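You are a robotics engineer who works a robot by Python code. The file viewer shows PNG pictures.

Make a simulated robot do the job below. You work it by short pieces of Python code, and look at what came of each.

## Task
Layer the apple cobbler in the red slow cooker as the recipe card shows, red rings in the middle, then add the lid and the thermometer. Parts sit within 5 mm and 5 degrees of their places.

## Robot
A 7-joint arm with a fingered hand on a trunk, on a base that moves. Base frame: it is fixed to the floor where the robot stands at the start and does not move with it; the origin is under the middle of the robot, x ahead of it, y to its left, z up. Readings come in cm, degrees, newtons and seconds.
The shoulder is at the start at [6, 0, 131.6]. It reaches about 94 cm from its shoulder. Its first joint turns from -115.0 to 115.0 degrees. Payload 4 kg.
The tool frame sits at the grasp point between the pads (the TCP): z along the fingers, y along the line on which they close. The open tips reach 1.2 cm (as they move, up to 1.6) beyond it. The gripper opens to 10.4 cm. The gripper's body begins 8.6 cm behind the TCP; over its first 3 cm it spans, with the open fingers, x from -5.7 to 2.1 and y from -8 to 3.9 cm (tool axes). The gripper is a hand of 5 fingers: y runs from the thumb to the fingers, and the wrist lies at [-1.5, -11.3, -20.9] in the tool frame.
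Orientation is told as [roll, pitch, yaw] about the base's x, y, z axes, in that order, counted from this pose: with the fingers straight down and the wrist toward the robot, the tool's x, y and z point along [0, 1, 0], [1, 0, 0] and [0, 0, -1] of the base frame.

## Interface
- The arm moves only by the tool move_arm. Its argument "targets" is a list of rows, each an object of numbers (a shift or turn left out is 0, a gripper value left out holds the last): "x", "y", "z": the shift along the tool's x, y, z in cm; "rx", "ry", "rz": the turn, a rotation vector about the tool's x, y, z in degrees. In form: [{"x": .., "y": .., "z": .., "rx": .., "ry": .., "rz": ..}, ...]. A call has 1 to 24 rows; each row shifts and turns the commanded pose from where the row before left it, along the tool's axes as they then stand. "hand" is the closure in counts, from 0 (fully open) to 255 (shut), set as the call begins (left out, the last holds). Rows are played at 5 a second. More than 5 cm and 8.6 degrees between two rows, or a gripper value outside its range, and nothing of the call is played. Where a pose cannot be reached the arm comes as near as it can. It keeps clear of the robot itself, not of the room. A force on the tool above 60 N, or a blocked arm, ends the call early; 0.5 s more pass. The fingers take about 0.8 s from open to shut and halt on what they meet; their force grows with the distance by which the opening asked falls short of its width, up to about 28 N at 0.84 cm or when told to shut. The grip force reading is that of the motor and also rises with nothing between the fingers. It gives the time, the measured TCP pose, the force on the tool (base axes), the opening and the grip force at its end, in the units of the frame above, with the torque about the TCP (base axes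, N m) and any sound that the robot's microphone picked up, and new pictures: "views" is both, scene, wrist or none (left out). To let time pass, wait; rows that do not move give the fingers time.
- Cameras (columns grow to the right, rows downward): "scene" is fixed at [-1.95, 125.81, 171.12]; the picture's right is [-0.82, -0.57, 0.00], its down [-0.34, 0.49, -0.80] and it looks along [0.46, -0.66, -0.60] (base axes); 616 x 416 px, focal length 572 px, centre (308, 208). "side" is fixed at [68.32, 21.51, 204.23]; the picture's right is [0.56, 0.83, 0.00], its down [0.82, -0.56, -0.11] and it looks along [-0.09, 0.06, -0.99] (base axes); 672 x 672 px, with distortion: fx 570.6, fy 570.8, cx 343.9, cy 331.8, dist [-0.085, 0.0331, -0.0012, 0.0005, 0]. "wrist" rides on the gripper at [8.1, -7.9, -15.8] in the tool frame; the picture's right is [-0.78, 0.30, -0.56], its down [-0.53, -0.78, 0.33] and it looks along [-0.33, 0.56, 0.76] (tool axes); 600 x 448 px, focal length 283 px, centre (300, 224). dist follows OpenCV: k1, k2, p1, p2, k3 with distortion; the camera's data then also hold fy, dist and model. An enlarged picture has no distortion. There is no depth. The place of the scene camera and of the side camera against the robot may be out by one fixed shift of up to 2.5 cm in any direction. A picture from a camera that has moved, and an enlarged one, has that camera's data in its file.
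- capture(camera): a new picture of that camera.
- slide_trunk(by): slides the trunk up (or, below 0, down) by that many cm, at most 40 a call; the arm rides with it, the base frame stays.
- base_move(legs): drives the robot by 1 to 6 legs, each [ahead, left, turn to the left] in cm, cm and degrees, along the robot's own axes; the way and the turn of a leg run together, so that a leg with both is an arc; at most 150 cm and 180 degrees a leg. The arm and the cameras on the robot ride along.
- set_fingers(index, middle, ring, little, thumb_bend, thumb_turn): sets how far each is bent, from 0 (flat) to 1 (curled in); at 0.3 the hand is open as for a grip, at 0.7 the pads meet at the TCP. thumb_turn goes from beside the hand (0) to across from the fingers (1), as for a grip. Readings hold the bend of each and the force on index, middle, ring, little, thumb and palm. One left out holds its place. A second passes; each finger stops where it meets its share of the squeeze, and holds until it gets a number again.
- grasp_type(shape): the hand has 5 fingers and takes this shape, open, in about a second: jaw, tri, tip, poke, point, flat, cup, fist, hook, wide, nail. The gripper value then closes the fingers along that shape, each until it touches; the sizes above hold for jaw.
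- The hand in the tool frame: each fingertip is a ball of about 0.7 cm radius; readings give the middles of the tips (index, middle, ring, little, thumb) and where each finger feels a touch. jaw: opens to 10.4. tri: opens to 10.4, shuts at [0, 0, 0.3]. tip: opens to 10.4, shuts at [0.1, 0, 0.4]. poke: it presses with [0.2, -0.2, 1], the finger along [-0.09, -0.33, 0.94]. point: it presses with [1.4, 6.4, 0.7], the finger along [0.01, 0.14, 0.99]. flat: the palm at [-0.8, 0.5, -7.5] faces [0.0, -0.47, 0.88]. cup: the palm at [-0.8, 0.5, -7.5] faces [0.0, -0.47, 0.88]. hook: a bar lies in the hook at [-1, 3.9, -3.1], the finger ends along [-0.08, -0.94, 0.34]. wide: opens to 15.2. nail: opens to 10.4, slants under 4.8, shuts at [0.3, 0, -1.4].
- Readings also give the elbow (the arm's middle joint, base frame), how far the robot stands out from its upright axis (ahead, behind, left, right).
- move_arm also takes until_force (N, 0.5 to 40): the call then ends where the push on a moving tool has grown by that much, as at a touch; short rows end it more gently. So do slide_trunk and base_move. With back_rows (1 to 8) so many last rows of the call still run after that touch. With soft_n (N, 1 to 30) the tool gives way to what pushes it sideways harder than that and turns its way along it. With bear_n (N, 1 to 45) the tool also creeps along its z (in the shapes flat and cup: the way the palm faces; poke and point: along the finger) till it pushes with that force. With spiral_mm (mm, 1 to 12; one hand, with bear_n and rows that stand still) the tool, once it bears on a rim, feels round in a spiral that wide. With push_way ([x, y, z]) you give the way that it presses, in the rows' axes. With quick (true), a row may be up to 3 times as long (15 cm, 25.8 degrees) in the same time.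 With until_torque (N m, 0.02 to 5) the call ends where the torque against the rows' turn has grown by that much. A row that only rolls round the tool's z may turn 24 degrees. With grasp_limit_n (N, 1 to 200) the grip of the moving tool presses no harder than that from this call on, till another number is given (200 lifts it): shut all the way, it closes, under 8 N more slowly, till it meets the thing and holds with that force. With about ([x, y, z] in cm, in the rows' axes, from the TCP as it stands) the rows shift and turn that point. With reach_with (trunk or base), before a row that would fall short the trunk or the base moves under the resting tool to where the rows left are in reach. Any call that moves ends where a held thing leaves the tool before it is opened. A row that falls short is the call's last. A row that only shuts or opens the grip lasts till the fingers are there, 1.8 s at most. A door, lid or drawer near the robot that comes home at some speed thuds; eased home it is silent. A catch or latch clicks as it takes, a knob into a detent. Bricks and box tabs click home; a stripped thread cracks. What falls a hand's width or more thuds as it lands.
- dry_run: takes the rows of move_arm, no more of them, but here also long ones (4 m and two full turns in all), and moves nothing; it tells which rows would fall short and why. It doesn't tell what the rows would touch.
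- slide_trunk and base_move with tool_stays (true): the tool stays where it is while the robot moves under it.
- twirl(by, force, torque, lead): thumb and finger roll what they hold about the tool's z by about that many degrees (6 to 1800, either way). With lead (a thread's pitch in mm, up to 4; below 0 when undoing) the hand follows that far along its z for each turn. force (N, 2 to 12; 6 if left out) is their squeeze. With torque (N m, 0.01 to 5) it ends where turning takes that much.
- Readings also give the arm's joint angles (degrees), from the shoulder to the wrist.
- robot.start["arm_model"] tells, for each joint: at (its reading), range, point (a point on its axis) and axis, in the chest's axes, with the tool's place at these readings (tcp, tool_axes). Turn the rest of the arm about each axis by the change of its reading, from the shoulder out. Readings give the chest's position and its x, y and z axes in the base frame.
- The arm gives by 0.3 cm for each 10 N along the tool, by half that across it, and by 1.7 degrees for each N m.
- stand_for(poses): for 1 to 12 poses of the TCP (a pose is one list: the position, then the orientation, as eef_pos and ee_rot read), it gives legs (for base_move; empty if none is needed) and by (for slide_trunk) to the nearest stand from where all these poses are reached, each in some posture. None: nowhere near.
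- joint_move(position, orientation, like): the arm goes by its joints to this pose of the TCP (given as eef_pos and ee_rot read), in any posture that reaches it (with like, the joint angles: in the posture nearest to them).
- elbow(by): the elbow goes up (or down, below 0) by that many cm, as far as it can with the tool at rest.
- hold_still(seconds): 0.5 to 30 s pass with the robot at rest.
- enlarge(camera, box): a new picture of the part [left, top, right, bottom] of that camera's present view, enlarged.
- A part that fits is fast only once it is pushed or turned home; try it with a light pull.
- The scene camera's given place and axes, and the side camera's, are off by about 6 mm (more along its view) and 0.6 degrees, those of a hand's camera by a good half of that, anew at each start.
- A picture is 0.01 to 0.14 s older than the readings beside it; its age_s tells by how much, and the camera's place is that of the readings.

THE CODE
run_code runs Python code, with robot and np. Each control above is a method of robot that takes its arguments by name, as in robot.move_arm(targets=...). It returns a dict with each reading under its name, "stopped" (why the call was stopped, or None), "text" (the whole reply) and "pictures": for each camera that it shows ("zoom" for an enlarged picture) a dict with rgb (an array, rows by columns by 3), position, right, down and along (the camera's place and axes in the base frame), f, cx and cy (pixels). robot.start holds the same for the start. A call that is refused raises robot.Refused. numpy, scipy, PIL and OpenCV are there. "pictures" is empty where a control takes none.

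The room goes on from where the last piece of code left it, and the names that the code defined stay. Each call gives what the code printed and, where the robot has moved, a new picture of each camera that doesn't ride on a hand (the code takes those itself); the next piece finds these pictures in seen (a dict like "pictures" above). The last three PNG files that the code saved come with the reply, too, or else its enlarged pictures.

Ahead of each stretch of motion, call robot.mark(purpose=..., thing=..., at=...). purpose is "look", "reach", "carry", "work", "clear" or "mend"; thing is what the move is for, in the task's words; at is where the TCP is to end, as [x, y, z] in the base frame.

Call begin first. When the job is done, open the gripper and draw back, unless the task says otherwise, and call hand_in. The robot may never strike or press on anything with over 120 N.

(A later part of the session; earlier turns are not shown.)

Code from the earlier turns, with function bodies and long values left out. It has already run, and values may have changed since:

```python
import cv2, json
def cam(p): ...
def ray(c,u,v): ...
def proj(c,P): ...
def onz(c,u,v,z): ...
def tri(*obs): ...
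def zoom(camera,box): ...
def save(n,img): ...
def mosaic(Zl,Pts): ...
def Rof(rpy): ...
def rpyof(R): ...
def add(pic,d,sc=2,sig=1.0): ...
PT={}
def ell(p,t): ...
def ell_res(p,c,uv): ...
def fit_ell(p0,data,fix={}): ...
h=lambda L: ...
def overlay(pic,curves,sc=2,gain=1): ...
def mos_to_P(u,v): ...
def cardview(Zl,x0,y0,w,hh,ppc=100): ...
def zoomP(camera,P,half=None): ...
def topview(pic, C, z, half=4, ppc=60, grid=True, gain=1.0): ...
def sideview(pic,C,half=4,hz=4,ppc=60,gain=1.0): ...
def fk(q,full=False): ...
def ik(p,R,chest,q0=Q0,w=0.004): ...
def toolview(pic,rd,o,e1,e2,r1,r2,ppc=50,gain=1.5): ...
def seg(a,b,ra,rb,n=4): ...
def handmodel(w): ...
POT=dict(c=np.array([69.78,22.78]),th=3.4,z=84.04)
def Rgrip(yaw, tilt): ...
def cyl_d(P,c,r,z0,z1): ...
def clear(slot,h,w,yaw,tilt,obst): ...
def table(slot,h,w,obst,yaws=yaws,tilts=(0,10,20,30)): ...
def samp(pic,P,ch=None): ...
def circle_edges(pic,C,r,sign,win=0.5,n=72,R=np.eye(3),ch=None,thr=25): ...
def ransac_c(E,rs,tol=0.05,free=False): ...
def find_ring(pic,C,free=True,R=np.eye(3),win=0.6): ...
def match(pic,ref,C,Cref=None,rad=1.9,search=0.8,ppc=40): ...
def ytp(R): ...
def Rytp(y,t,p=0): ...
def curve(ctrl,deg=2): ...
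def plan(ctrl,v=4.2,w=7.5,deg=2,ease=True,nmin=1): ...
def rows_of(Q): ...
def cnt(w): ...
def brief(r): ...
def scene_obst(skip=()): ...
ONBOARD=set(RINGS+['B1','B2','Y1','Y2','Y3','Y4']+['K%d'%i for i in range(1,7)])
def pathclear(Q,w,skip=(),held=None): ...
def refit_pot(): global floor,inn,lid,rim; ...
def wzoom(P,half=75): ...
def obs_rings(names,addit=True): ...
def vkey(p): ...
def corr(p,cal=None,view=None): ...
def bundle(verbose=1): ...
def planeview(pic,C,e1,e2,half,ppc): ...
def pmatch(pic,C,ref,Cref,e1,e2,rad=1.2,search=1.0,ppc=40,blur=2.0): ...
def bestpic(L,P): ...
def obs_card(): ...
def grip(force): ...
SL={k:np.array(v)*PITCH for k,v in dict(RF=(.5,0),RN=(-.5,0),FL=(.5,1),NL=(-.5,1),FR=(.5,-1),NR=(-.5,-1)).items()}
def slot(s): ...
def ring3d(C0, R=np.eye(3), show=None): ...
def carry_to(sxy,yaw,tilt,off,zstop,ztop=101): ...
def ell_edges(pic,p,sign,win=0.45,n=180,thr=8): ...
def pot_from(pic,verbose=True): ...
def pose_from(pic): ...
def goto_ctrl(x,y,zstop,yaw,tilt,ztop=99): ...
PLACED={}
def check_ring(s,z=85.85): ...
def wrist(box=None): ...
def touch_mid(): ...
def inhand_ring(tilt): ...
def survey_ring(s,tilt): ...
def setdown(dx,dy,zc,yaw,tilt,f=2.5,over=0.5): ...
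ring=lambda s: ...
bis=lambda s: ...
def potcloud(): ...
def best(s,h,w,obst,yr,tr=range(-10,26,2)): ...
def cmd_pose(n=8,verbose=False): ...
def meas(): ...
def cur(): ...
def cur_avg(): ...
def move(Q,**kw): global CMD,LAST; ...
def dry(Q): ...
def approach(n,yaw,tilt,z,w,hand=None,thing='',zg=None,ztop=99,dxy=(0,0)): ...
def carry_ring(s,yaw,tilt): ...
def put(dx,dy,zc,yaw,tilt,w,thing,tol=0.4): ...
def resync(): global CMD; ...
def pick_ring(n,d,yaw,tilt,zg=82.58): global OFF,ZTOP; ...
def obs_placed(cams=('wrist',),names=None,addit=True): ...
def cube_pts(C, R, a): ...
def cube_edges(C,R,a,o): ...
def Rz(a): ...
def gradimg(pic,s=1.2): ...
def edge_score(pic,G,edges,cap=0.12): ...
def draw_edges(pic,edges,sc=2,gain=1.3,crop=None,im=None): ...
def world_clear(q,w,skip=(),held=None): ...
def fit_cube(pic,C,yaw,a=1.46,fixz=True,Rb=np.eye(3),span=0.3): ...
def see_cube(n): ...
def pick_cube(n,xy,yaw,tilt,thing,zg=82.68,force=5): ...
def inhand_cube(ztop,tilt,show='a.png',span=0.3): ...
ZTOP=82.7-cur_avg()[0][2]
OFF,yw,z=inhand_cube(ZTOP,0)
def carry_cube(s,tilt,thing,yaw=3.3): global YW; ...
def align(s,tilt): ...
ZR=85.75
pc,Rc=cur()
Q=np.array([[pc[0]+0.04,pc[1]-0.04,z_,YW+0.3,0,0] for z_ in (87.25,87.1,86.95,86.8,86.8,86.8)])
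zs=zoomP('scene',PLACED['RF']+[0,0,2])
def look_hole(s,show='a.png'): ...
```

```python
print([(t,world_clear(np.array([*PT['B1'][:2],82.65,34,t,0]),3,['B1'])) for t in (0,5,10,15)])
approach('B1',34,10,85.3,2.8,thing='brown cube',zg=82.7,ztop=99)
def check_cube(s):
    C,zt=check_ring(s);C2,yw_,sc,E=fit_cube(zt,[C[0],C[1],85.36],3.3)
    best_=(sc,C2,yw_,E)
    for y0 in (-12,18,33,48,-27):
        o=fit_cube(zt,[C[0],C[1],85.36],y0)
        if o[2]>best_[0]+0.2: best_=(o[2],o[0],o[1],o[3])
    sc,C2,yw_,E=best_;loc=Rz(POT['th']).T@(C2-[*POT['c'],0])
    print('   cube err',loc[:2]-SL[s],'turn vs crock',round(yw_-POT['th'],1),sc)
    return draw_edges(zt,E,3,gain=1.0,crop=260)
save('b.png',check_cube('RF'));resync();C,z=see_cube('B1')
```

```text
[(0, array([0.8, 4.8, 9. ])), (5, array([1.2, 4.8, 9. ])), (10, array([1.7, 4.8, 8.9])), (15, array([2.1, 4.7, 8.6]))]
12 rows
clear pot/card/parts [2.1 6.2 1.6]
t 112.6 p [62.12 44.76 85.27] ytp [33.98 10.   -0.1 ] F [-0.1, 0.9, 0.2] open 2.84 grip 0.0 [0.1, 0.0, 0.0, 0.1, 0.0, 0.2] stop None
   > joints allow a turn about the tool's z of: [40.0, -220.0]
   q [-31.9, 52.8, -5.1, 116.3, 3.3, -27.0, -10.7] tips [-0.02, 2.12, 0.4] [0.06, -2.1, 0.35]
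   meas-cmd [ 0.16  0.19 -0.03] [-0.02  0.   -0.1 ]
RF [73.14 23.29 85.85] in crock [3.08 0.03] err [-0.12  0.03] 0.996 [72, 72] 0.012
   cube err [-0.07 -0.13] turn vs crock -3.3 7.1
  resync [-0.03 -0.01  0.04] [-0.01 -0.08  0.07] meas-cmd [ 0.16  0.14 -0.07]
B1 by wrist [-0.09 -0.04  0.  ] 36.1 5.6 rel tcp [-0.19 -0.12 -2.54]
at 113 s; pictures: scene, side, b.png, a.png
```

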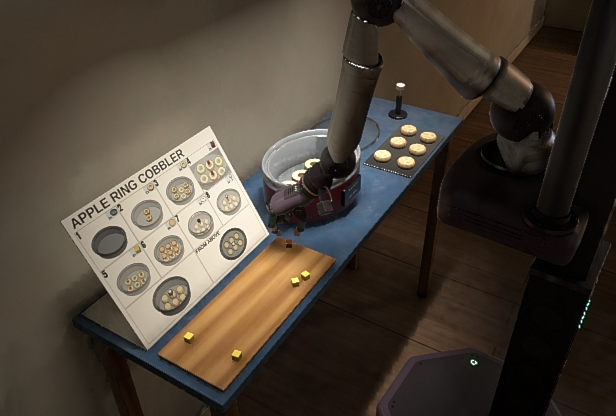

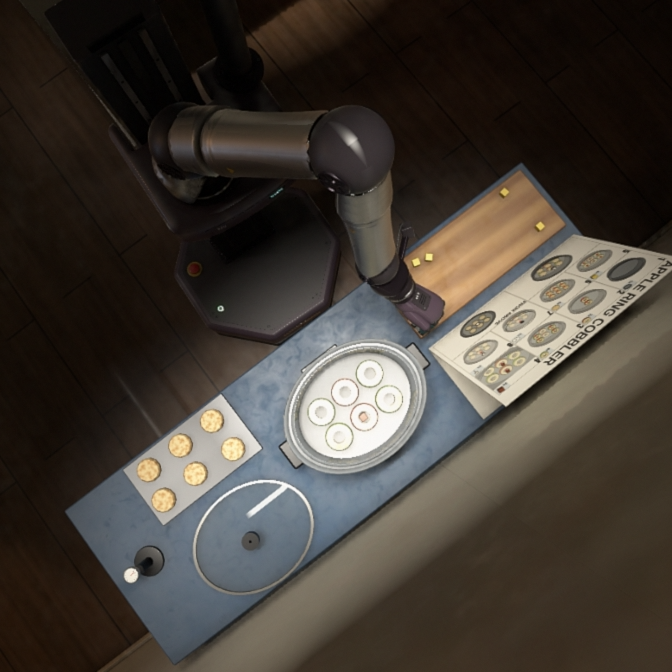

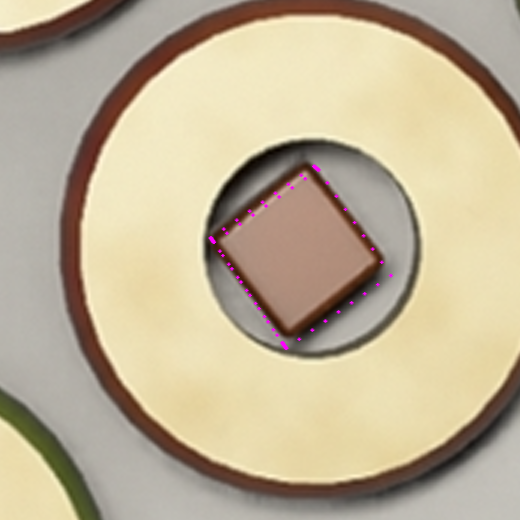

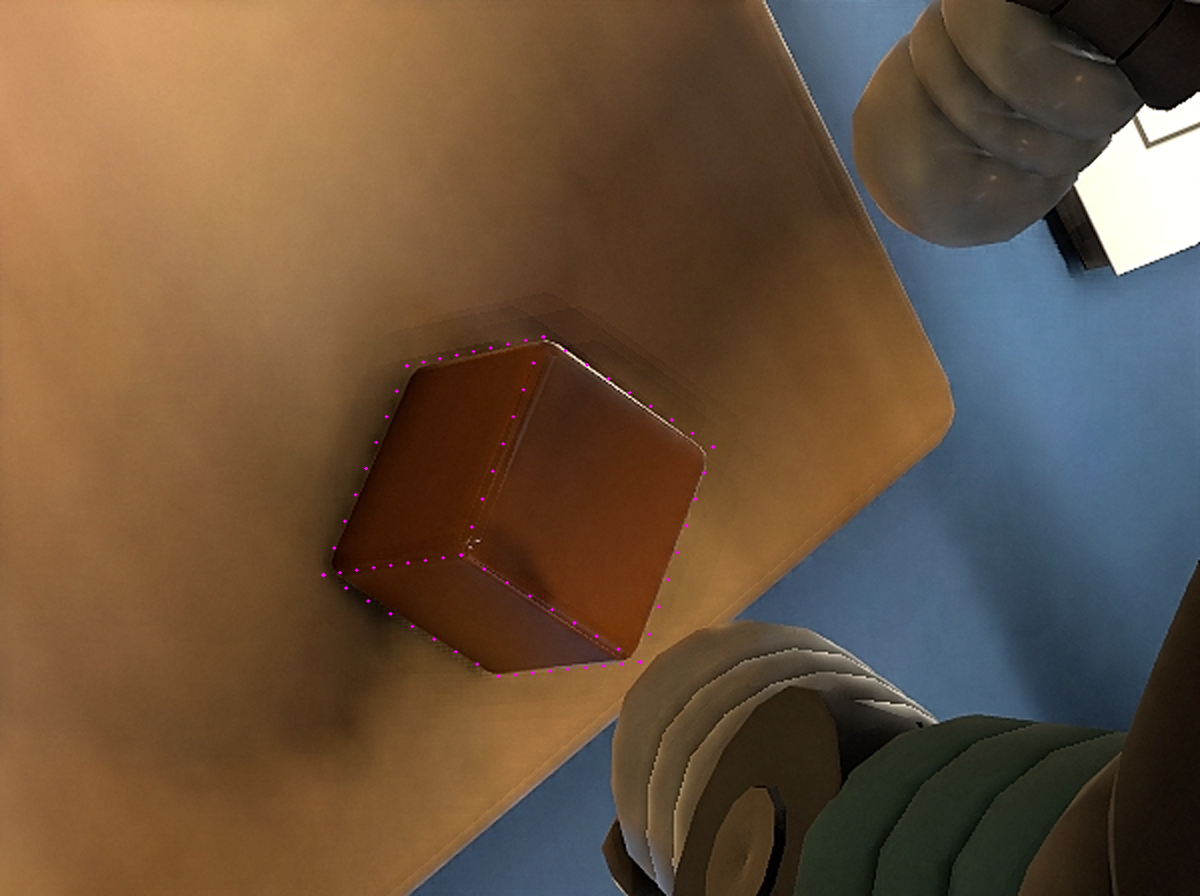

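```python
ACUBE=1.42
fit_cube.__defaults__=(ACUBE,True,np.eye(3),0.3)
def pick_cube(n,xy,yaw,tilt,thing,zg=82.66,force=5):
    global ZTOP,OFF,yw
    R=Rytp(yaw,tilt);x,y=np.array(xy)-(R@[0.03,-0.05,0.4])[:2];zg=zg-0.4*(1-np.cos(np.radians(tilt)))
    robot.mark(purpose="reach",thing=thing,at=[float(x),float(y),float(zg)])
    r=move(plan([[x,y,84.2,yaw,tilt],[x,y,zg,yaw,tilt]],v=1.1,nmin=3));assert not r['stopped']
    p,R=cur_avg();o=R.T@(PT[n]-p);print('  cube top in tool before closing',o)
    assert abs(o[0]+0.4*np.sin(np.radians(tilt)))<0.33 and abs(o[1])<0.5 and abs(p[2]-zg)<0.2
    r=grip(force);assert 0.3<r['opening']<1.6
    ZTOP=82.7-cur_avg()[0][2];OFF,yw,z=inhand_cube(ZTOP,tilt,show='b.png');ONBOARD.discard(n)
pick_cube('B1',PT['B1'][:2]+[-0.1,-0.07],34.5,10,'brown cube')
ZR=85.78
d=carry_cube('RN',10,'brown cube')
```

```text
t 113.9 p [62.07 44.54 82.85] ytp [34.52 10.    0.1 ] F [0.2, 0.1, 1.0] open 2.84 grip 0.0 [0.0, 0.0, 0.0, 0.0, 0.0, 0.0] stop None
   > joints allow a turn about the tool's z of: [340.0, -210.0]
   q [-31.4, 57.3, -4.6, 114.5, 2.7, -29.6, -10.6] tips [-0.02, 2.12, 0.4] [0.06, -2.1, 0.35]
   meas-cmd [ 0.19 -0.03  0.2 ] [ 0.02 -0.    0.1 ]
  cube top in tool before closing [ 0.02 -0.09  0.05]
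t 115.6 p [62.09 44.54 82.85] ytp [34.5 10.   0. ] F [0.3, -0.6, -0.1] open 1.13 grip 5.1 [4.3, 0.0, 0.0, 0.0, 4.4, 0.0] stop None
   > mean force: [-0.16, 0.02, 0.05]
   > touch: [[0.12, 0.57, 0.34], -, -, -, [-0.06, -0.97, 0.38]]
   > joints allow a turn about the tool's z of: [340.0, -210.0]
   q [-31.4, 57.3, -4.6, 114.5, 2.7, -29.7, -10.6] tips [0.19, 0.95, 0.45] [0.02, -1.47, 0.32]
   meas-cmd [ 0.21 -0.03  0.2 ] [ 0. -0. -0.]
  cube top in tool [-0.05 -0.16  0.1 ] turn 1.3 5.0
12 rows
clear pot/card/parts [2.6 6.9 9. ]
t 118.6 p [66.75 22.82 88.02] ytp [ 2.05 10.1   0.3 ] F [0.4, -1.0, -0.7] open 1.19 grip 4.5 [4.2, 0.0, 0.1, 0.0, 4.2, 0.0] stop None
   > touch: [[0.08, 0.62, 0.42], -, -, -, [-0.05, -0.83, 0.31]]
   > joints allow a turn about the tool's z of: [30.0, -220.0]
   q [-10.5, 48.5, -10.8, 117.9, 5.9, -22.7, -5.5] tips [0.19, 0.95, 0.45] [0.02, -1.47, 0.32]
   meas-cmd [-0.13 -0.16  0.1 ] [0.03 0.1  0.3 ]
  cube top in tool [-0.06 -0.14  0.1 ] turn 0.4 5.0
  ring by wrist [0.03 0.08 0.  ] 0.988 [47, 46] 0.016
  hole - cube [ 0.13  0.07 -2.03] cube yaw 2.2401623671746185
  by poses: hole - cube [ 0.11  0.07 -2.09]  meas-cmd [-0.12 -0.07  0.04]
at 119 s; pictures: scene, side, b.png, a.png
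```

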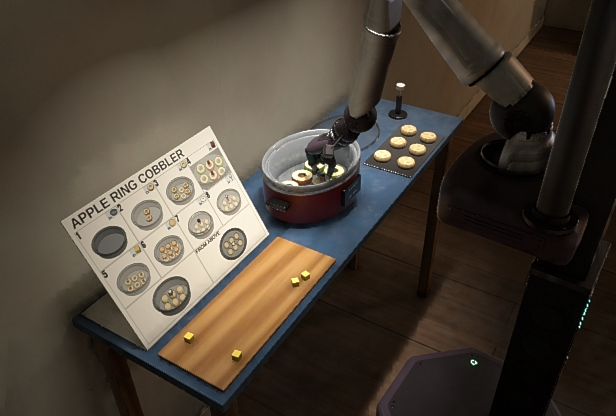

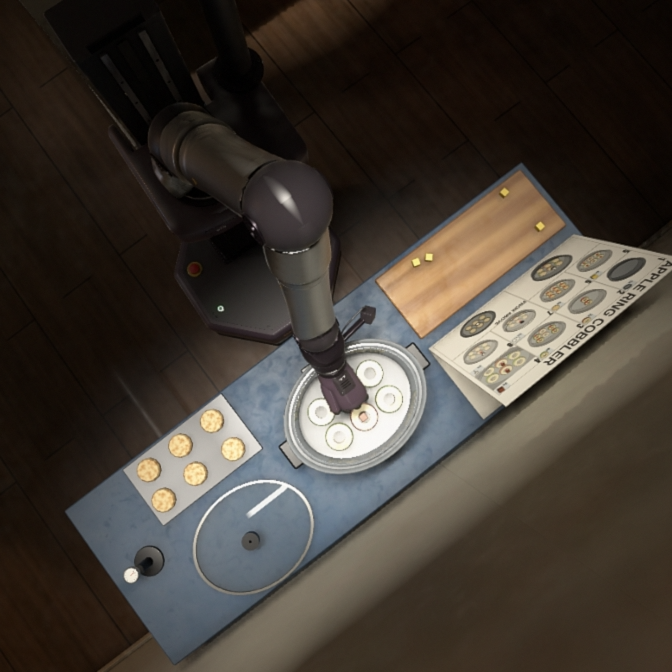

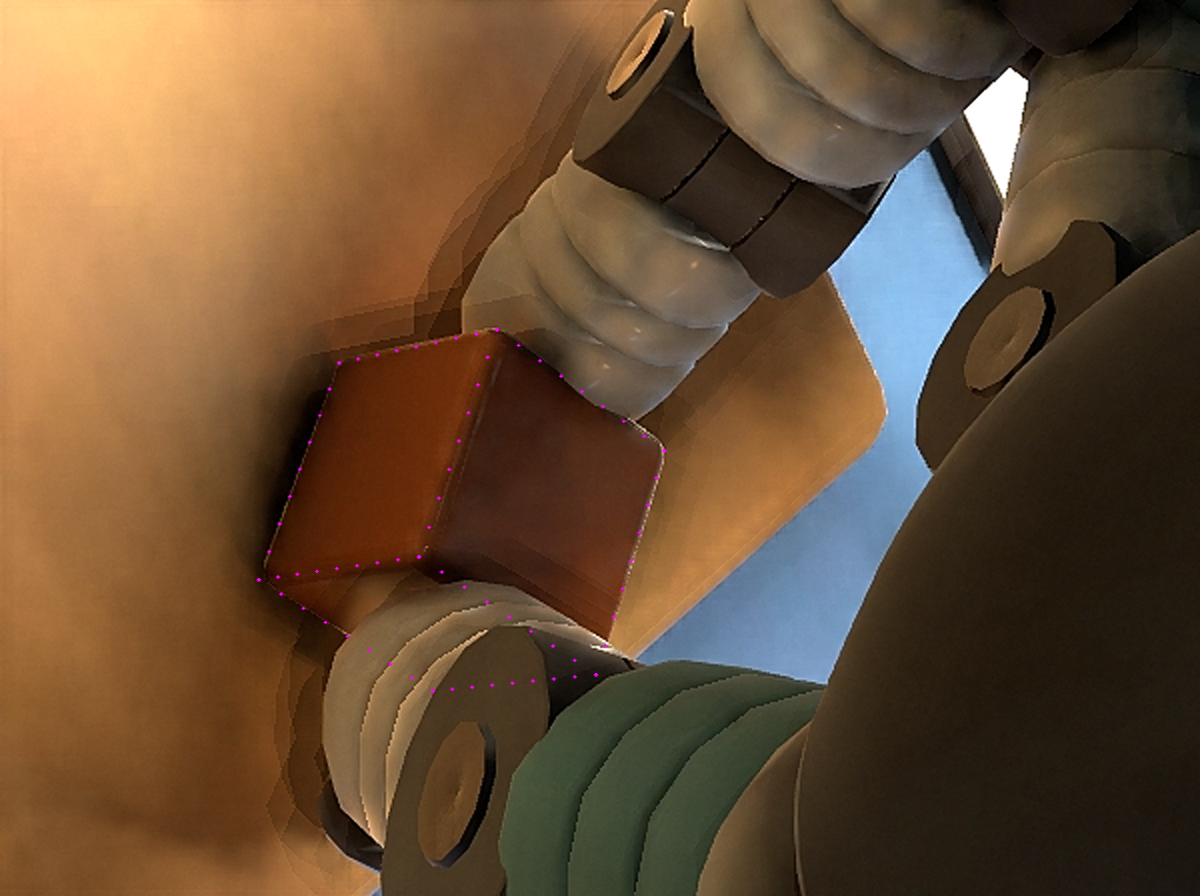

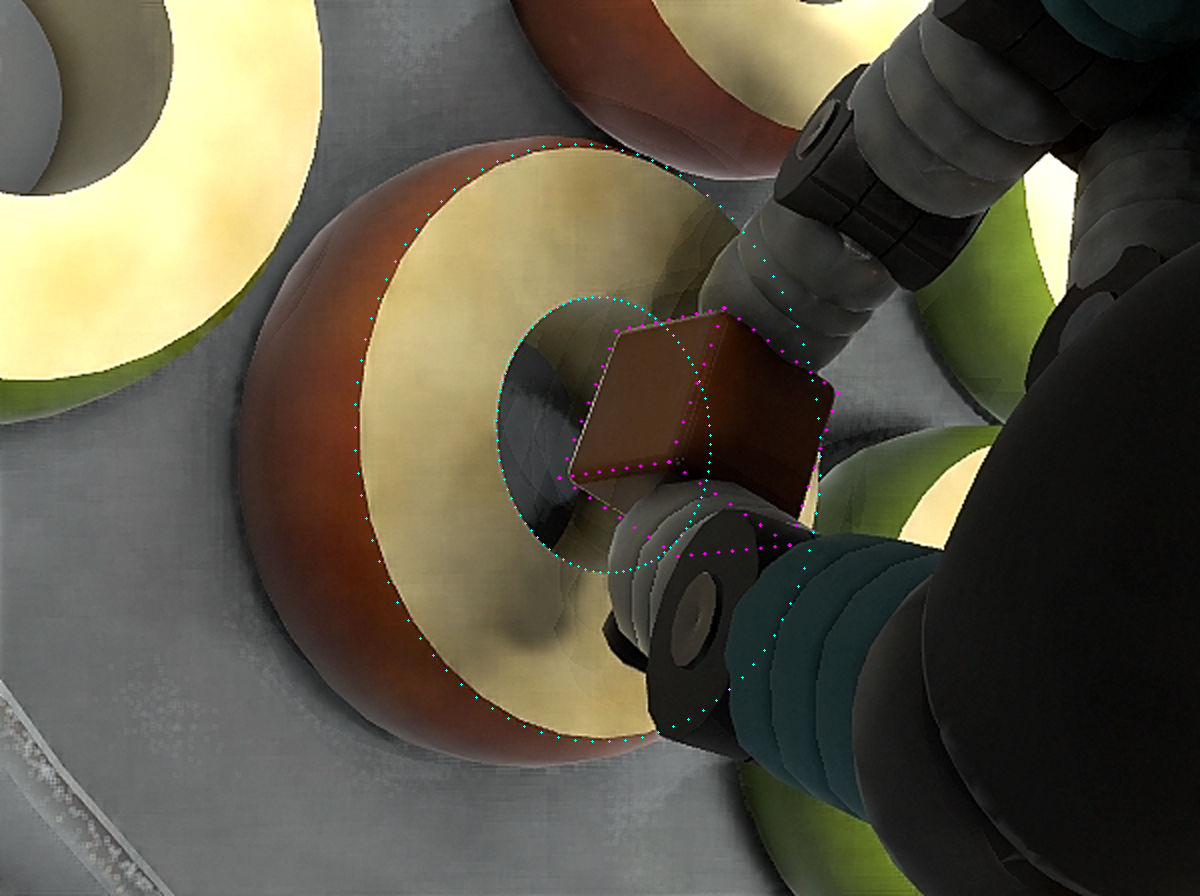

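```python
def insert(s,dx,dy,tilt,dyaw=0):
    pc,Rc=cur();zs_=[];z_=pc[2]
    while z_>86.81:
        z_=max(86.8,z_-(0.25 if z_>87.45 else 0.15));zs_.append(z_)
    Q=np.array([[pc[0]+dx,pc[1]+dy,z_,YW+dyaw,tilt,0] for z_ in zs_+[86.8,86.8]])
    r=move(Q,until_force=2);return align(s,tilt)
d=insert('RN',0.02,0.0,10,0.8)
```

```text
t 120.6 p [66.95 22.86 87.05] ytp [2.83 9.9  0.2 ] F [0.2, -0.1, 0.2] open 1.2 grip 5.2 [5.1, 0.0, 0.1, 0.0, 4.8, 0.0] stop stopped in row 8: the force on the tool changed by as much as was asked; the commanded pose now lies on the row's line, as far along as the tool got
   > touch: [[0.07, 0.61, 0.45], -, -, -, [0.09, -0.91, 0.23]]
   > joints allow a turn about the tool's z of: [40.0, -220.0]
   > stopped in row 8: the force on the tool changed by as much as was asked; the commanded pose now lies on the row's line, as far along as the tool got
   q [-9.6, 50.1, -10.1, 117.2, 4.8, -23.8, -5.6] tips [0.08, 1.09, 0.4] [0.2, -1.55, 0.36]
   meas-cmd [ 0.06 -0.12  0.  ] [-0.03 -0.1   0.18]
  cube top in tool [-0.01 -0.11  0.09] turn 2.1 5.2
  ring by wrist [ 0.1  -0.06  0.  ] 0.997 [24, 47] 0.024
  hole - cube [ 0.05 -0.16 -1.27] cube yaw 4.949823253833452
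  by poses: hole - cube [-0.08 -0.01 -1.23]  meas-cmd [ 0.03 -0.03  0.05]
at 121 s; pictures: scene, side, a.png
```

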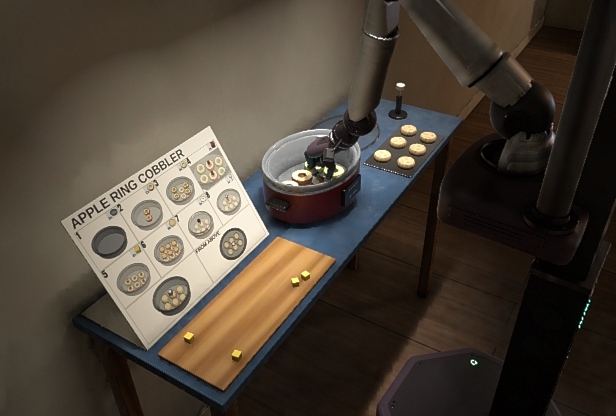

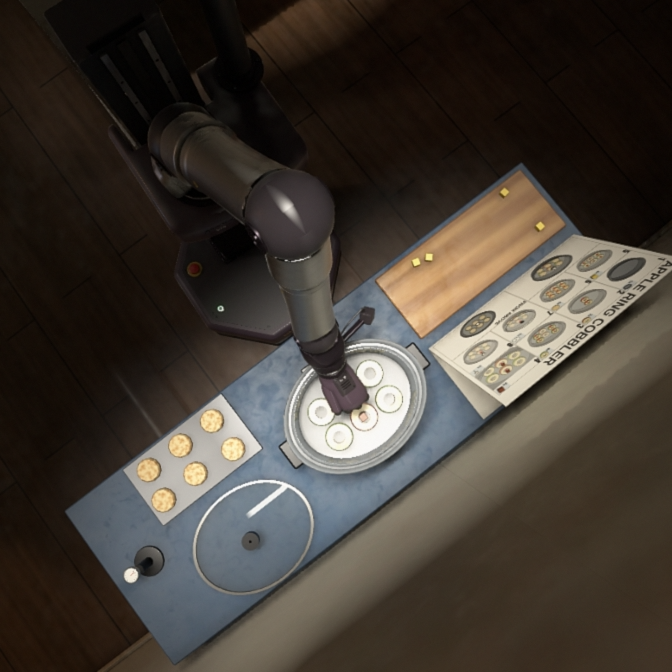

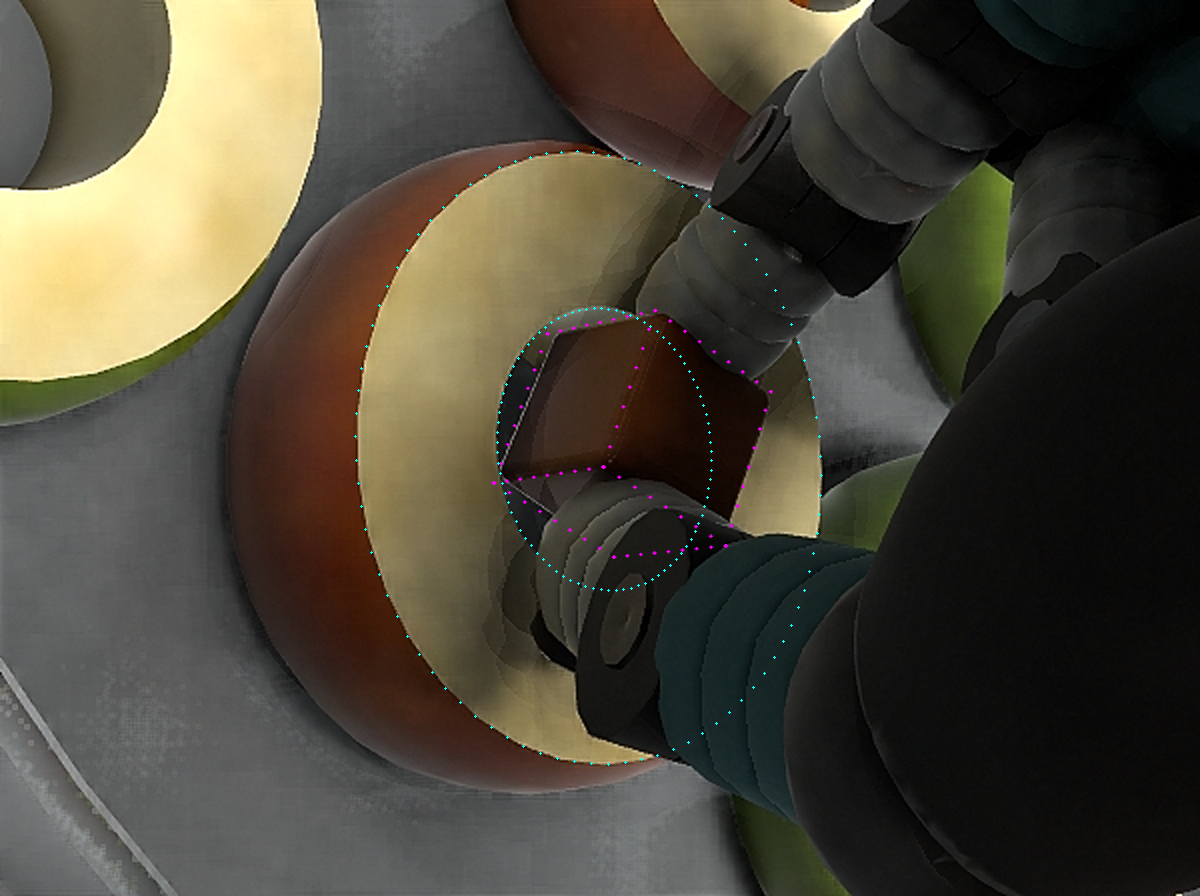

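```python
def release_cube(s,thing):
    p=cur()[0];robot.mark(purpose="clear",thing=thing,at=[float(p[0]),float(p[1]),99])
    r=move([dict(x=0)],hand=cnt(2.6));look_hole(s,'c.png')
release_cube('RN','brown cube')
for s in ['FL','NL','FR','NR']:
    for yy in (0,-90,90): print(s,yy,[(t,round(float(min(clear(s,2.85,2.8,yy,t,[]))),1)) for t in (-15,-10,-5,0,5,10,15,20)])
```

```text
t 122.0 p [66.95 22.86 87.07] ytp [2.83 9.9  0.2 ] F [-0.2, 0.1, 0.3] open 2.65 grip 0.0 [0.2, 0.0, 0.0, 0.0, 0.0, 0.0] stop None
   > mean force: [-0.03, -0.21, -0.05]
   > joints allow a turn about the tool's z of: [40.0, -220.0]
   q [-9.6, 50.1, -10.1, 117.2, 4.8, -23.8, -5.6] tips [0.01, 1.96, 0.33] [-0.01, -2.1, 0.34]
   meas-cmd [ 0.06 -0.12  0.02] [-0.03 -0.1   0.18]
FL 0 [(-15, 0.8), (-10, 0.6), (-5, 0.5), (0, 0.3), (5, 0.1), (10, -0.1), (15, -0.3), (20, -0.5)]
FL -90 [(-15, 1.9), (-10, 1.8), (-5, 1.6), (0, 1.4), (5, 1.2), (10, 0.9), (15, 0.6), (20, 0.3)]
FL 90 [(-15, -1.6), (-10, -1.3), (-5, -0.8), (0, -0.3), (5, 0.2), (10, 0.7), (15, 1.2), (20, 1.3)]
NL 0 [(-15, 1.7), (-10, 1.6), (-5, 1.4), (0, 1.2), (5, 1.0), (10, 0.8), (15, 0.5), (20, 0.2)]
NL -90 [(-15, -0.6), (-10, -0.2), (-5, 0.3), (0, 0.7), (5, 1.0), (10, 1.5), (15, 1.9), (20, 2.0)]
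NL 90 [(-15, 0.9), (-10, 0.8), (-5, 0.6), (0, 0.4), (5, 0.2), (10, 0.0), (15, -0.2), (20, -0.4)]
FR 0 [(-15, -1.5), (-10, -1.2), (-5, -0.7), (0, -0.2), (5, 0.3), (10, 0.8), (15, 1.1), (20, 1.2)]
FR -90 [(-15, 0.9), (-10, 0.8), (-5, 0.6), (0, 0.4), (5, 0.2), (10, 0.0), (15, -0.2), (20, -0.4)]
FR 90 [(-15, -0.6), (-10, -0.2), (-5, 0.3), (0, 0.7), (5, 1.0), (10, 1.5), (15, 1.9), (20, 2.0)]
NR 0 [(-15, -0.4), (-10, -0.0), (-5, 0.4), (0, 0.8), (5, 1.2), (10, 1.6), (15, 1.7), (20, 1.8)]
NR -90 [(-15, -1.6), (-10, -1.3), (-5, -0.8), (0, -0.3), (5, 0.2), (10, 0.7), (15, 1.2), (20, 1.3)]
NR 90 [(-15, 1.9), (-10, 1.8), (-5, 1.6), (0, 1.4), (5, 1.2), (10, 0.9), (15, 0.6), (20, 0.3)]
at 122 s; pictures: scene, side, c.png
```

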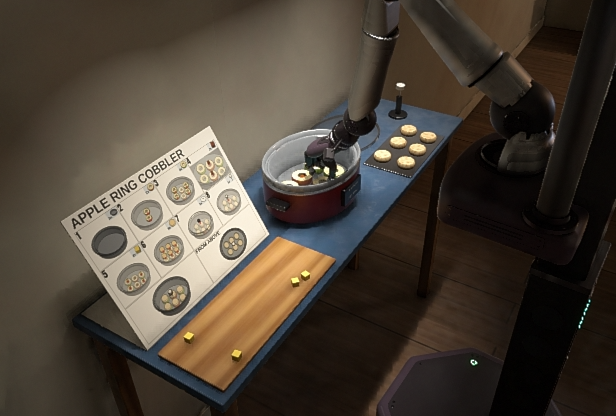

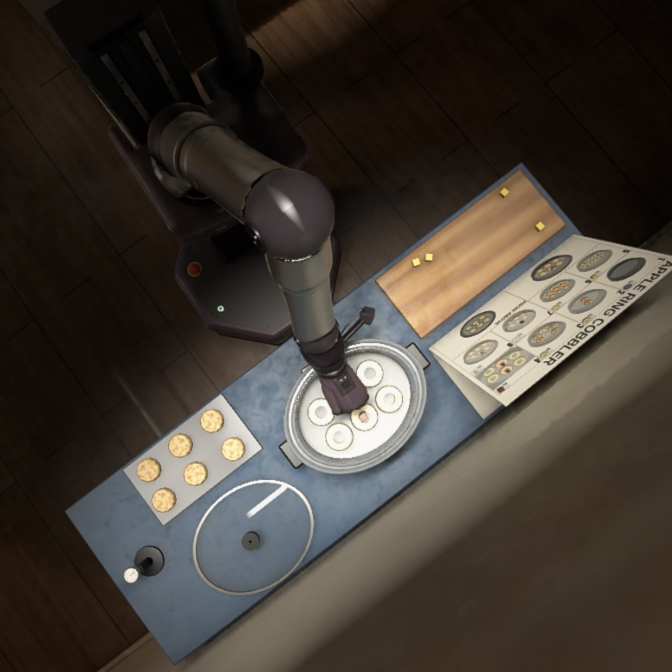

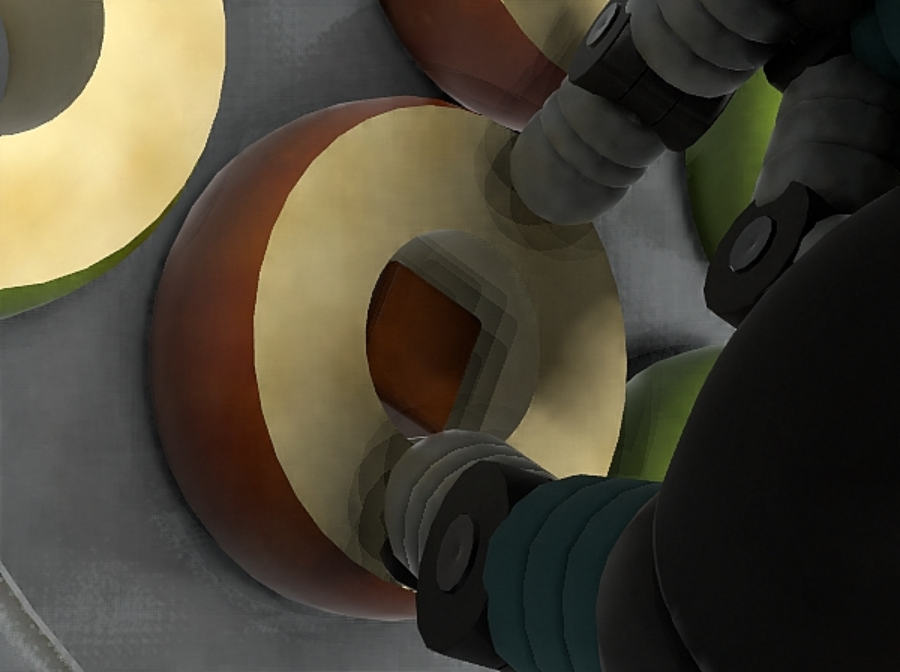

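```python
def check_cube(s):
    C,zt=check_ring(s);ppc=120;im=topview(zt,C,85.36,1.5,ppc,False);f=im.astype(float);n=im.shape[0]
    yy,xx=np.mgrid[:n,:n];inside=np.hypot(xx-n/2,yy-n/2)<1.17*ppc
    m=(((f[...,0]-f[...,2])/(f[...,0]+1)>0.2)&inside&(f[...,0]>60)).astype(np.uint8);m=cv2.morphologyEx(m,cv2.MORPH_OPEN,np.ones((9,9),np.uint8))
    cs_,_=cv2.findContours(m,cv2.RETR_EXTERNAL,cv2.CHAIN_APPROX_NONE);rc=cv2.minAreaRect(max(cs_,key=cv2.contourArea))
    C2=C+[-(rc[0][1]-n/2)/ppc,-(rc[0][0]-n/2)/ppc,0];loc=Rz(POT['th']).T@(C2-[*POT['c'],0]);turn=(-rc[2]-POT['th']+45)%90-45
    print('   cube err',loc[:2]-SL[s],'off ring',(C2-C)[:2],'turn vs crock',round(turn,1),'size',np.array(rc[1])/ppc)
    cv2.polylines(im,[cv2.boxPoints(rc).astype(np.int32)],True,(255,0,255),1);return im
approach('Y1',-12.5,10,85.3,2.8,thing='yellow cube',zg=82.7,ztop=99)
save('b.png',np.hstack([check_cube('RF'),check_cube('RN')]));resync()
ACUBE=1.46;fit_cube.__defaults__=(ACUBE,True,np.eye(3),0.3)
C,z=see_cube('Y1')
```

```text
14 rows
clear pot/card/parts [ 3.  13.9  1.6]
t 125.4 p [52.49 51.66 85.64] ytp [-12.4  10.    0. ] F [0.0, 0.7, -0.3] open 2.65 grip 0.1 [0.0, 0.0, 0.0, 0.1, 0.0, 0.0] stop None
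   > joints allow a turn about the tool's z of: [0.0, -270.0]
   q [-101.9, 77.1, -55.7, 109.8, 50.6, 22.1, 37.0] tips [0.01, 1.96, 0.33] [-0.01, -2.1, 0.34]
   meas-cmd [0.13 0.14 0.34] [ 0.1  0.  -0. ]
RF [73.14 23.29 85.85] in crock [3.08 0.03] err [-0.12  0.03] 0.996 [72, 72] 0.012
   cube err [-0.2  -0.12] off ring [-0.07 -0.15] turn vs crock 1.0 size [1.52 1.51]
RN [66.73 22.9  85.85] in crock [-3.34  0.02] err [-0.14  0.02] 0.995 [72, 72] 0.012
   cube err [-0.18  0.1 ] off ring [-0.04  0.08] turn vs crock -0.3 size [1.51 1.51]
  resync [-0.03 -0.01  0.01] [0.04 0.01 0.01] meas-cmd [0.13 0.16 0.27]
Y1 by wrist [ 0.01 -0.    0.  ] -14.5 5.7 rel tcp [-0.05 -0.17 -2.83]
at 125 s; pictures: scene, side, b.png, a.png
```

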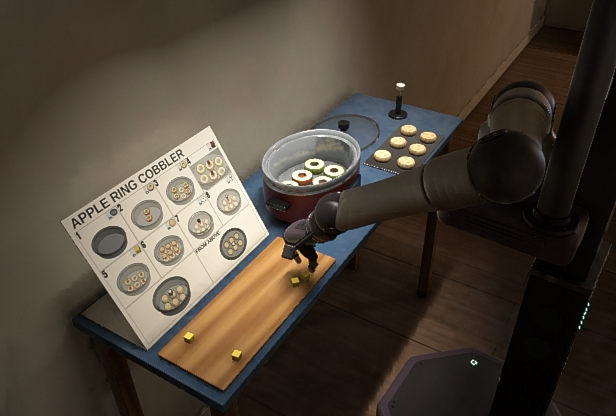

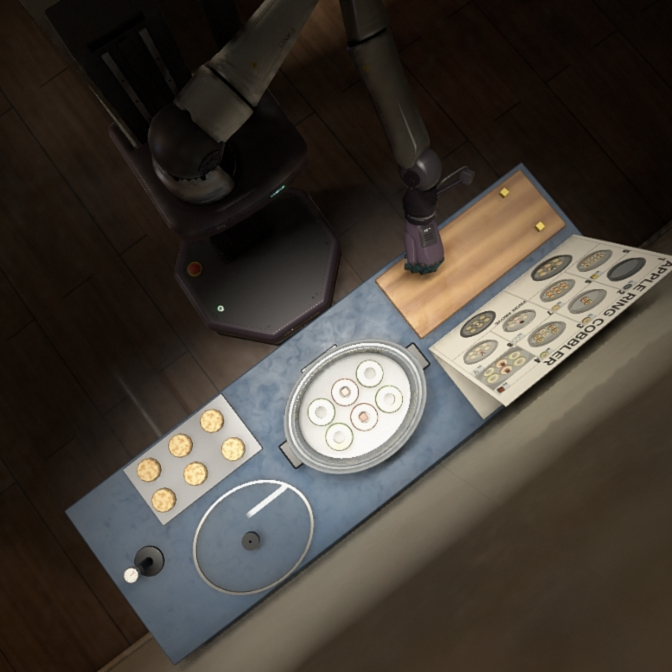

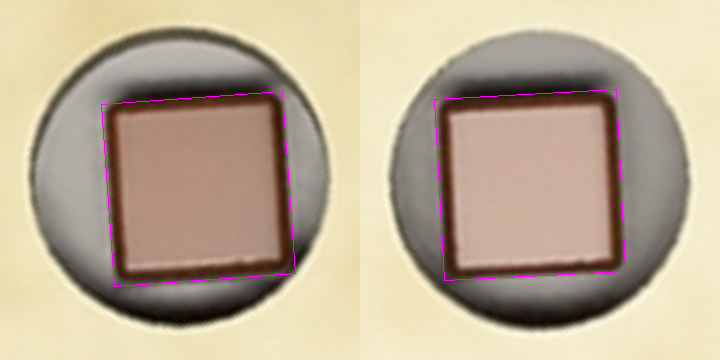

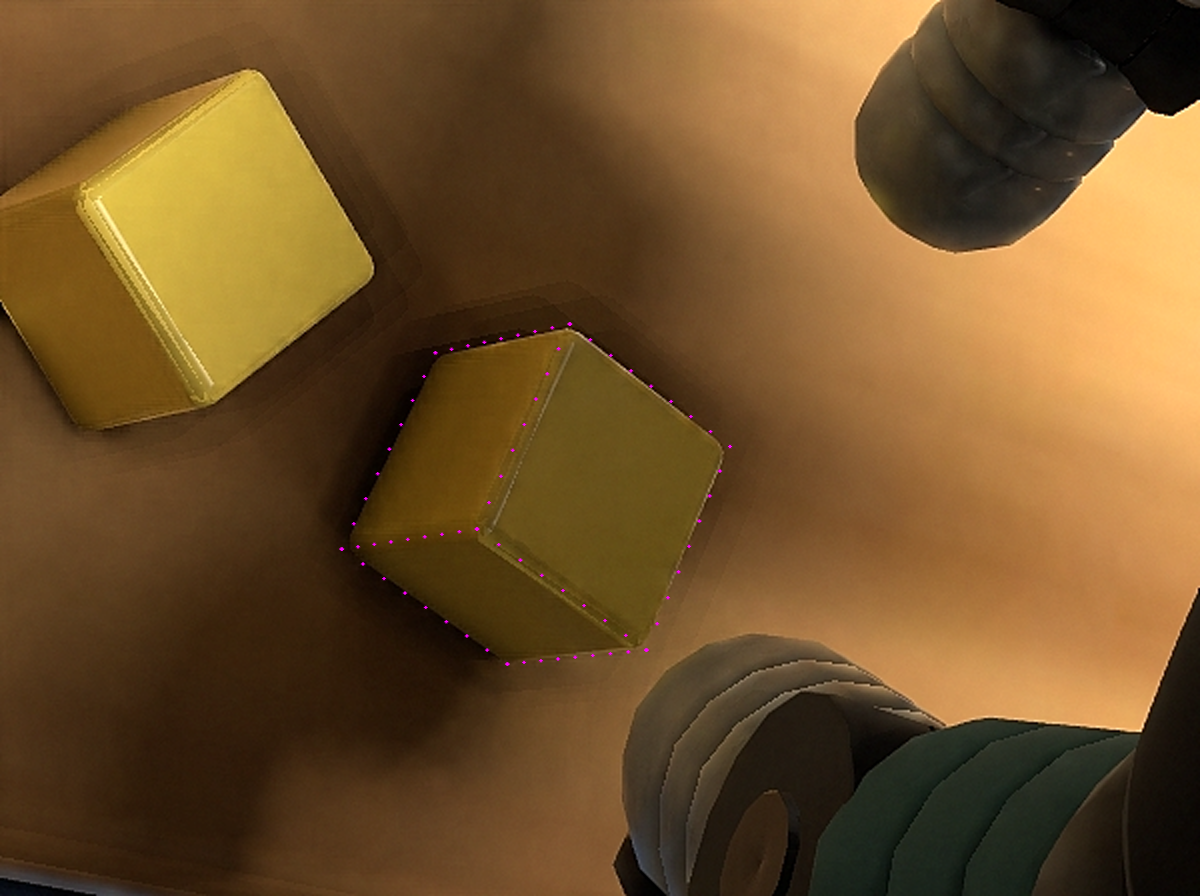

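```python
ACUBE=1.43;fit_cube.__defaults__=(ACUBE,True,np.eye(3),0.3)
assert dry(np.array([[*PT['Y1'][:2],82.6,-13,10,0]]))
pick_cube('Y1',PT['Y1'][:2]+[-0.04,-0.05],-13,10,'yellow cube',zg=82.6)
d=carry_cube('NR',10,'yellow cube')
```

```text
t 126.6 p [52.28 51.59 82.93] ytp [-12.86  10.     0.2 ] F [0.6, 0.2, 0.8] open 2.65 grip 0.1 [0.1, 0.1, 0.1, 0.0, 0.0, 0.1] stop None
   > joints allow a turn about the tool's z of: [10.0, -270.0]
   q [-101.4, 81.0, -53.8, 107.9, 53.8, 21.2, 37.4] tips [0.01, 1.96, 0.33] [-0.01, -2.1, 0.34]
   meas-cmd [-0.1   0.09  0.34] [ 0.14 -0.    0.2 ]
  cube top in tool before closing [0.   0.15 0.18]
Traceback (most recent call last):
  File "code54", line 4, in <module>
    pick_cube('Y1',PT['Y1'][:2]+[-0.04,-0.05],-13,10,'yellow cube',zg=82.6)
    ~~~~~~~~~^^^^^^^^^^^^^^^^^^^^^^^^^^^^^^^^^^^^^^^^^^^^^^^^^^^^^^^^^^^^^^
  File "code50", line 10, in pick_cube
    assert abs(o[0]+0.4*np.sin(np.radians(tilt)))<0.33 and abs(o[1])<0.5 and abs(p[2]-zg)<0.2
           ^^^^^^^^^^^^^^^^^^^^^^^^^^^^^^^^^^^^^^^^^^^^^^^^^^^^^^^^^^^^^^^^^^^^^^^^^^^^^^^^^^
AssertionError
at 127 s; pictures: scene, side
```

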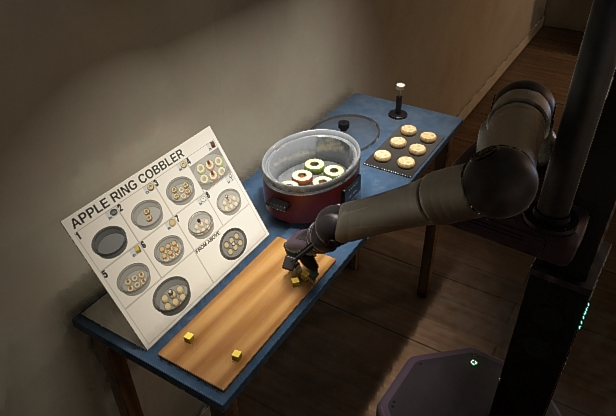

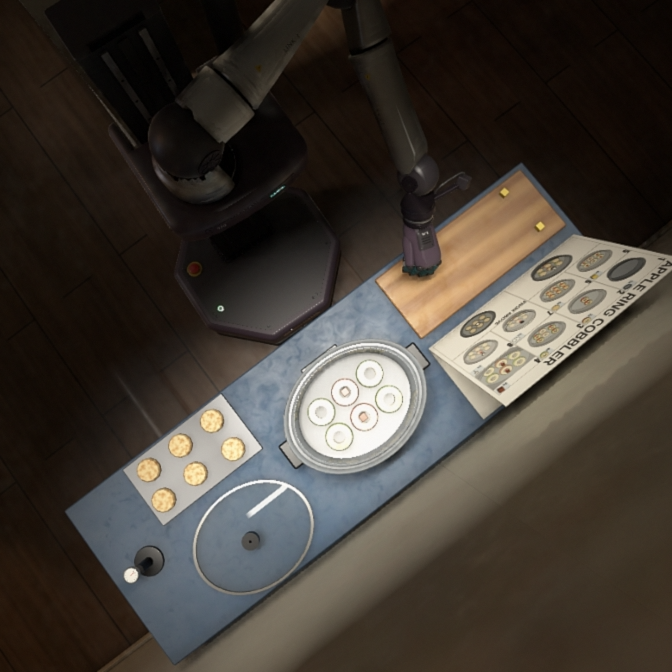

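```python
def close_cube(n,tilt,force=5):
    global ZTOP,OFF,yw
    p,R=cur_avg();o=R.T@(PT[n]-p);up=Rytp(0,tilt).T@[0,0,1]
    want=np.array([0.03,-0.08,0.4])+up*0.38;d=o-want;print('  cube top in tool before closing',o,'correction',d)
    assert np.abs(d).max()<0.5
    d=np.where(np.abs(d)>0.1,d*0.85,0)
    r=move([dict(x=float(d[0]),y=float(d[1]),z=float(d[2])),dict(x=0),dict(x=0)] if d.any() else [dict(x=0)],hand=255,grasp_limit_n=force)
    assert 0.3<r['opening']<1.6
    ZTOP=82.7-cur_avg()[0][2];OFF,yw,z=inhand_cube(ZTOP,tilt,show='b.png');ONBOARD.discard(n)
def pick_cube(n,xy,yaw,tilt,thing,zg=82.66,force=5):
    R=Rytp(yaw,tilt);x,y=np.array(xy)-(R@[0.03,-0.05,0.4])[:2];zg=zg-0.4*(1-np.cos(np.radians(tilt)))
    e=cur_avg()[0]-cur()[0];x-=0.4*e[0];y-=0.4*e[1];zg-=np.clip(0.7*e[2],-0.2,0.2)
    Q=plan([[x,y,84.2,yaw,tilt],[x,y,zg,yaw,tilt]],v=1.1,nmin=3);assert dry(Q)
    robot.mark(purpose="reach",thing=thing,at=[float(x),float(y),float(zg)])
    r=move(Q);assert not r['stopped']
    close_cube(n,tilt,force)
close_cube('Y1',10)
print(ZTOP,OFF)
d=carry_cube('NR',10,'yellow cube')
```

```text
cube top in tool before closing [0.   0.15 0.18] correction [0.04 0.23 0.15]
t 127.8 p [52.56 51.53 82.66] ytp [-12.86  10.     0.2 ] F [0.4, 0.4, 0.6] open 0.94 grip 4.9 [5.4, 0.1, 0.0, 0.0, 5.4, 0.1] stop None
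   > mean force: [0.07, -0.13, 0.15]
   > touch: [[0.12, 0.54, 0.42], -, -, -, [0.01, -0.93, 0.27]]
   > joints allow a turn about the tool's z of: [10.0, -270.0]
   q [-101.0, 81.1, -53.7, 107.6, 53.8, 21.1, 37.4] tips [0.06, 0.97, 0.39] [-0.04, -1.51, 0.25]
   meas-cmd [-0.01  0.1   0.19] [ 0.14 -0.    0.2 ]
  cube top in tool [-0.08 -0.14 -0.  ] turn 0.5 5.4
0.01810443118158389 [-0.08 -0.14 -0.  ]
16 rows
clear pot/card/parts [ 1.9 13.8  2.5]
t 131.6 p [67.49 16.74 88.33] ytp [2.72 9.8  0.1 ] F [-0.4, 0.7, 0.5] open 0.69 grip 5.0 [5.4, 0.0, 0.0, 0.0, 5.4, 0.1] stop None
   > touch: [[0.1, 0.51, 0.46], -, -, -, [-0.05, -0.92, 0.27]]
   > joints allow a turn about the tool's z of: [40.0, -210.0]
   q [5.3, 48.0, -4.8, 115.9, -5.5, -21.9, -7.7] tips [0.05, 1.13, 0.52] [-0.04, -1.51, 0.25]
   meas-cmd [0.03 0.02 0.55] [-0.06 -0.16  0.08]
  cube top in tool [-0.02 -0.16 -0.01] turn 0.8 4.9
  ring by wrist [0.03 0.01 0.  ] 0.998 [47, 48] 0.016
  hole - cube [ 0.1  -0.21 -2.65] cube yaw 3.4838515052969656
  by poses: hole - cube [ 0.04 -0.17 -2.61]  meas-cmd [-0.    0.08  0.59]
at 132 s; pictures: scene, side, b.png, a.png
```

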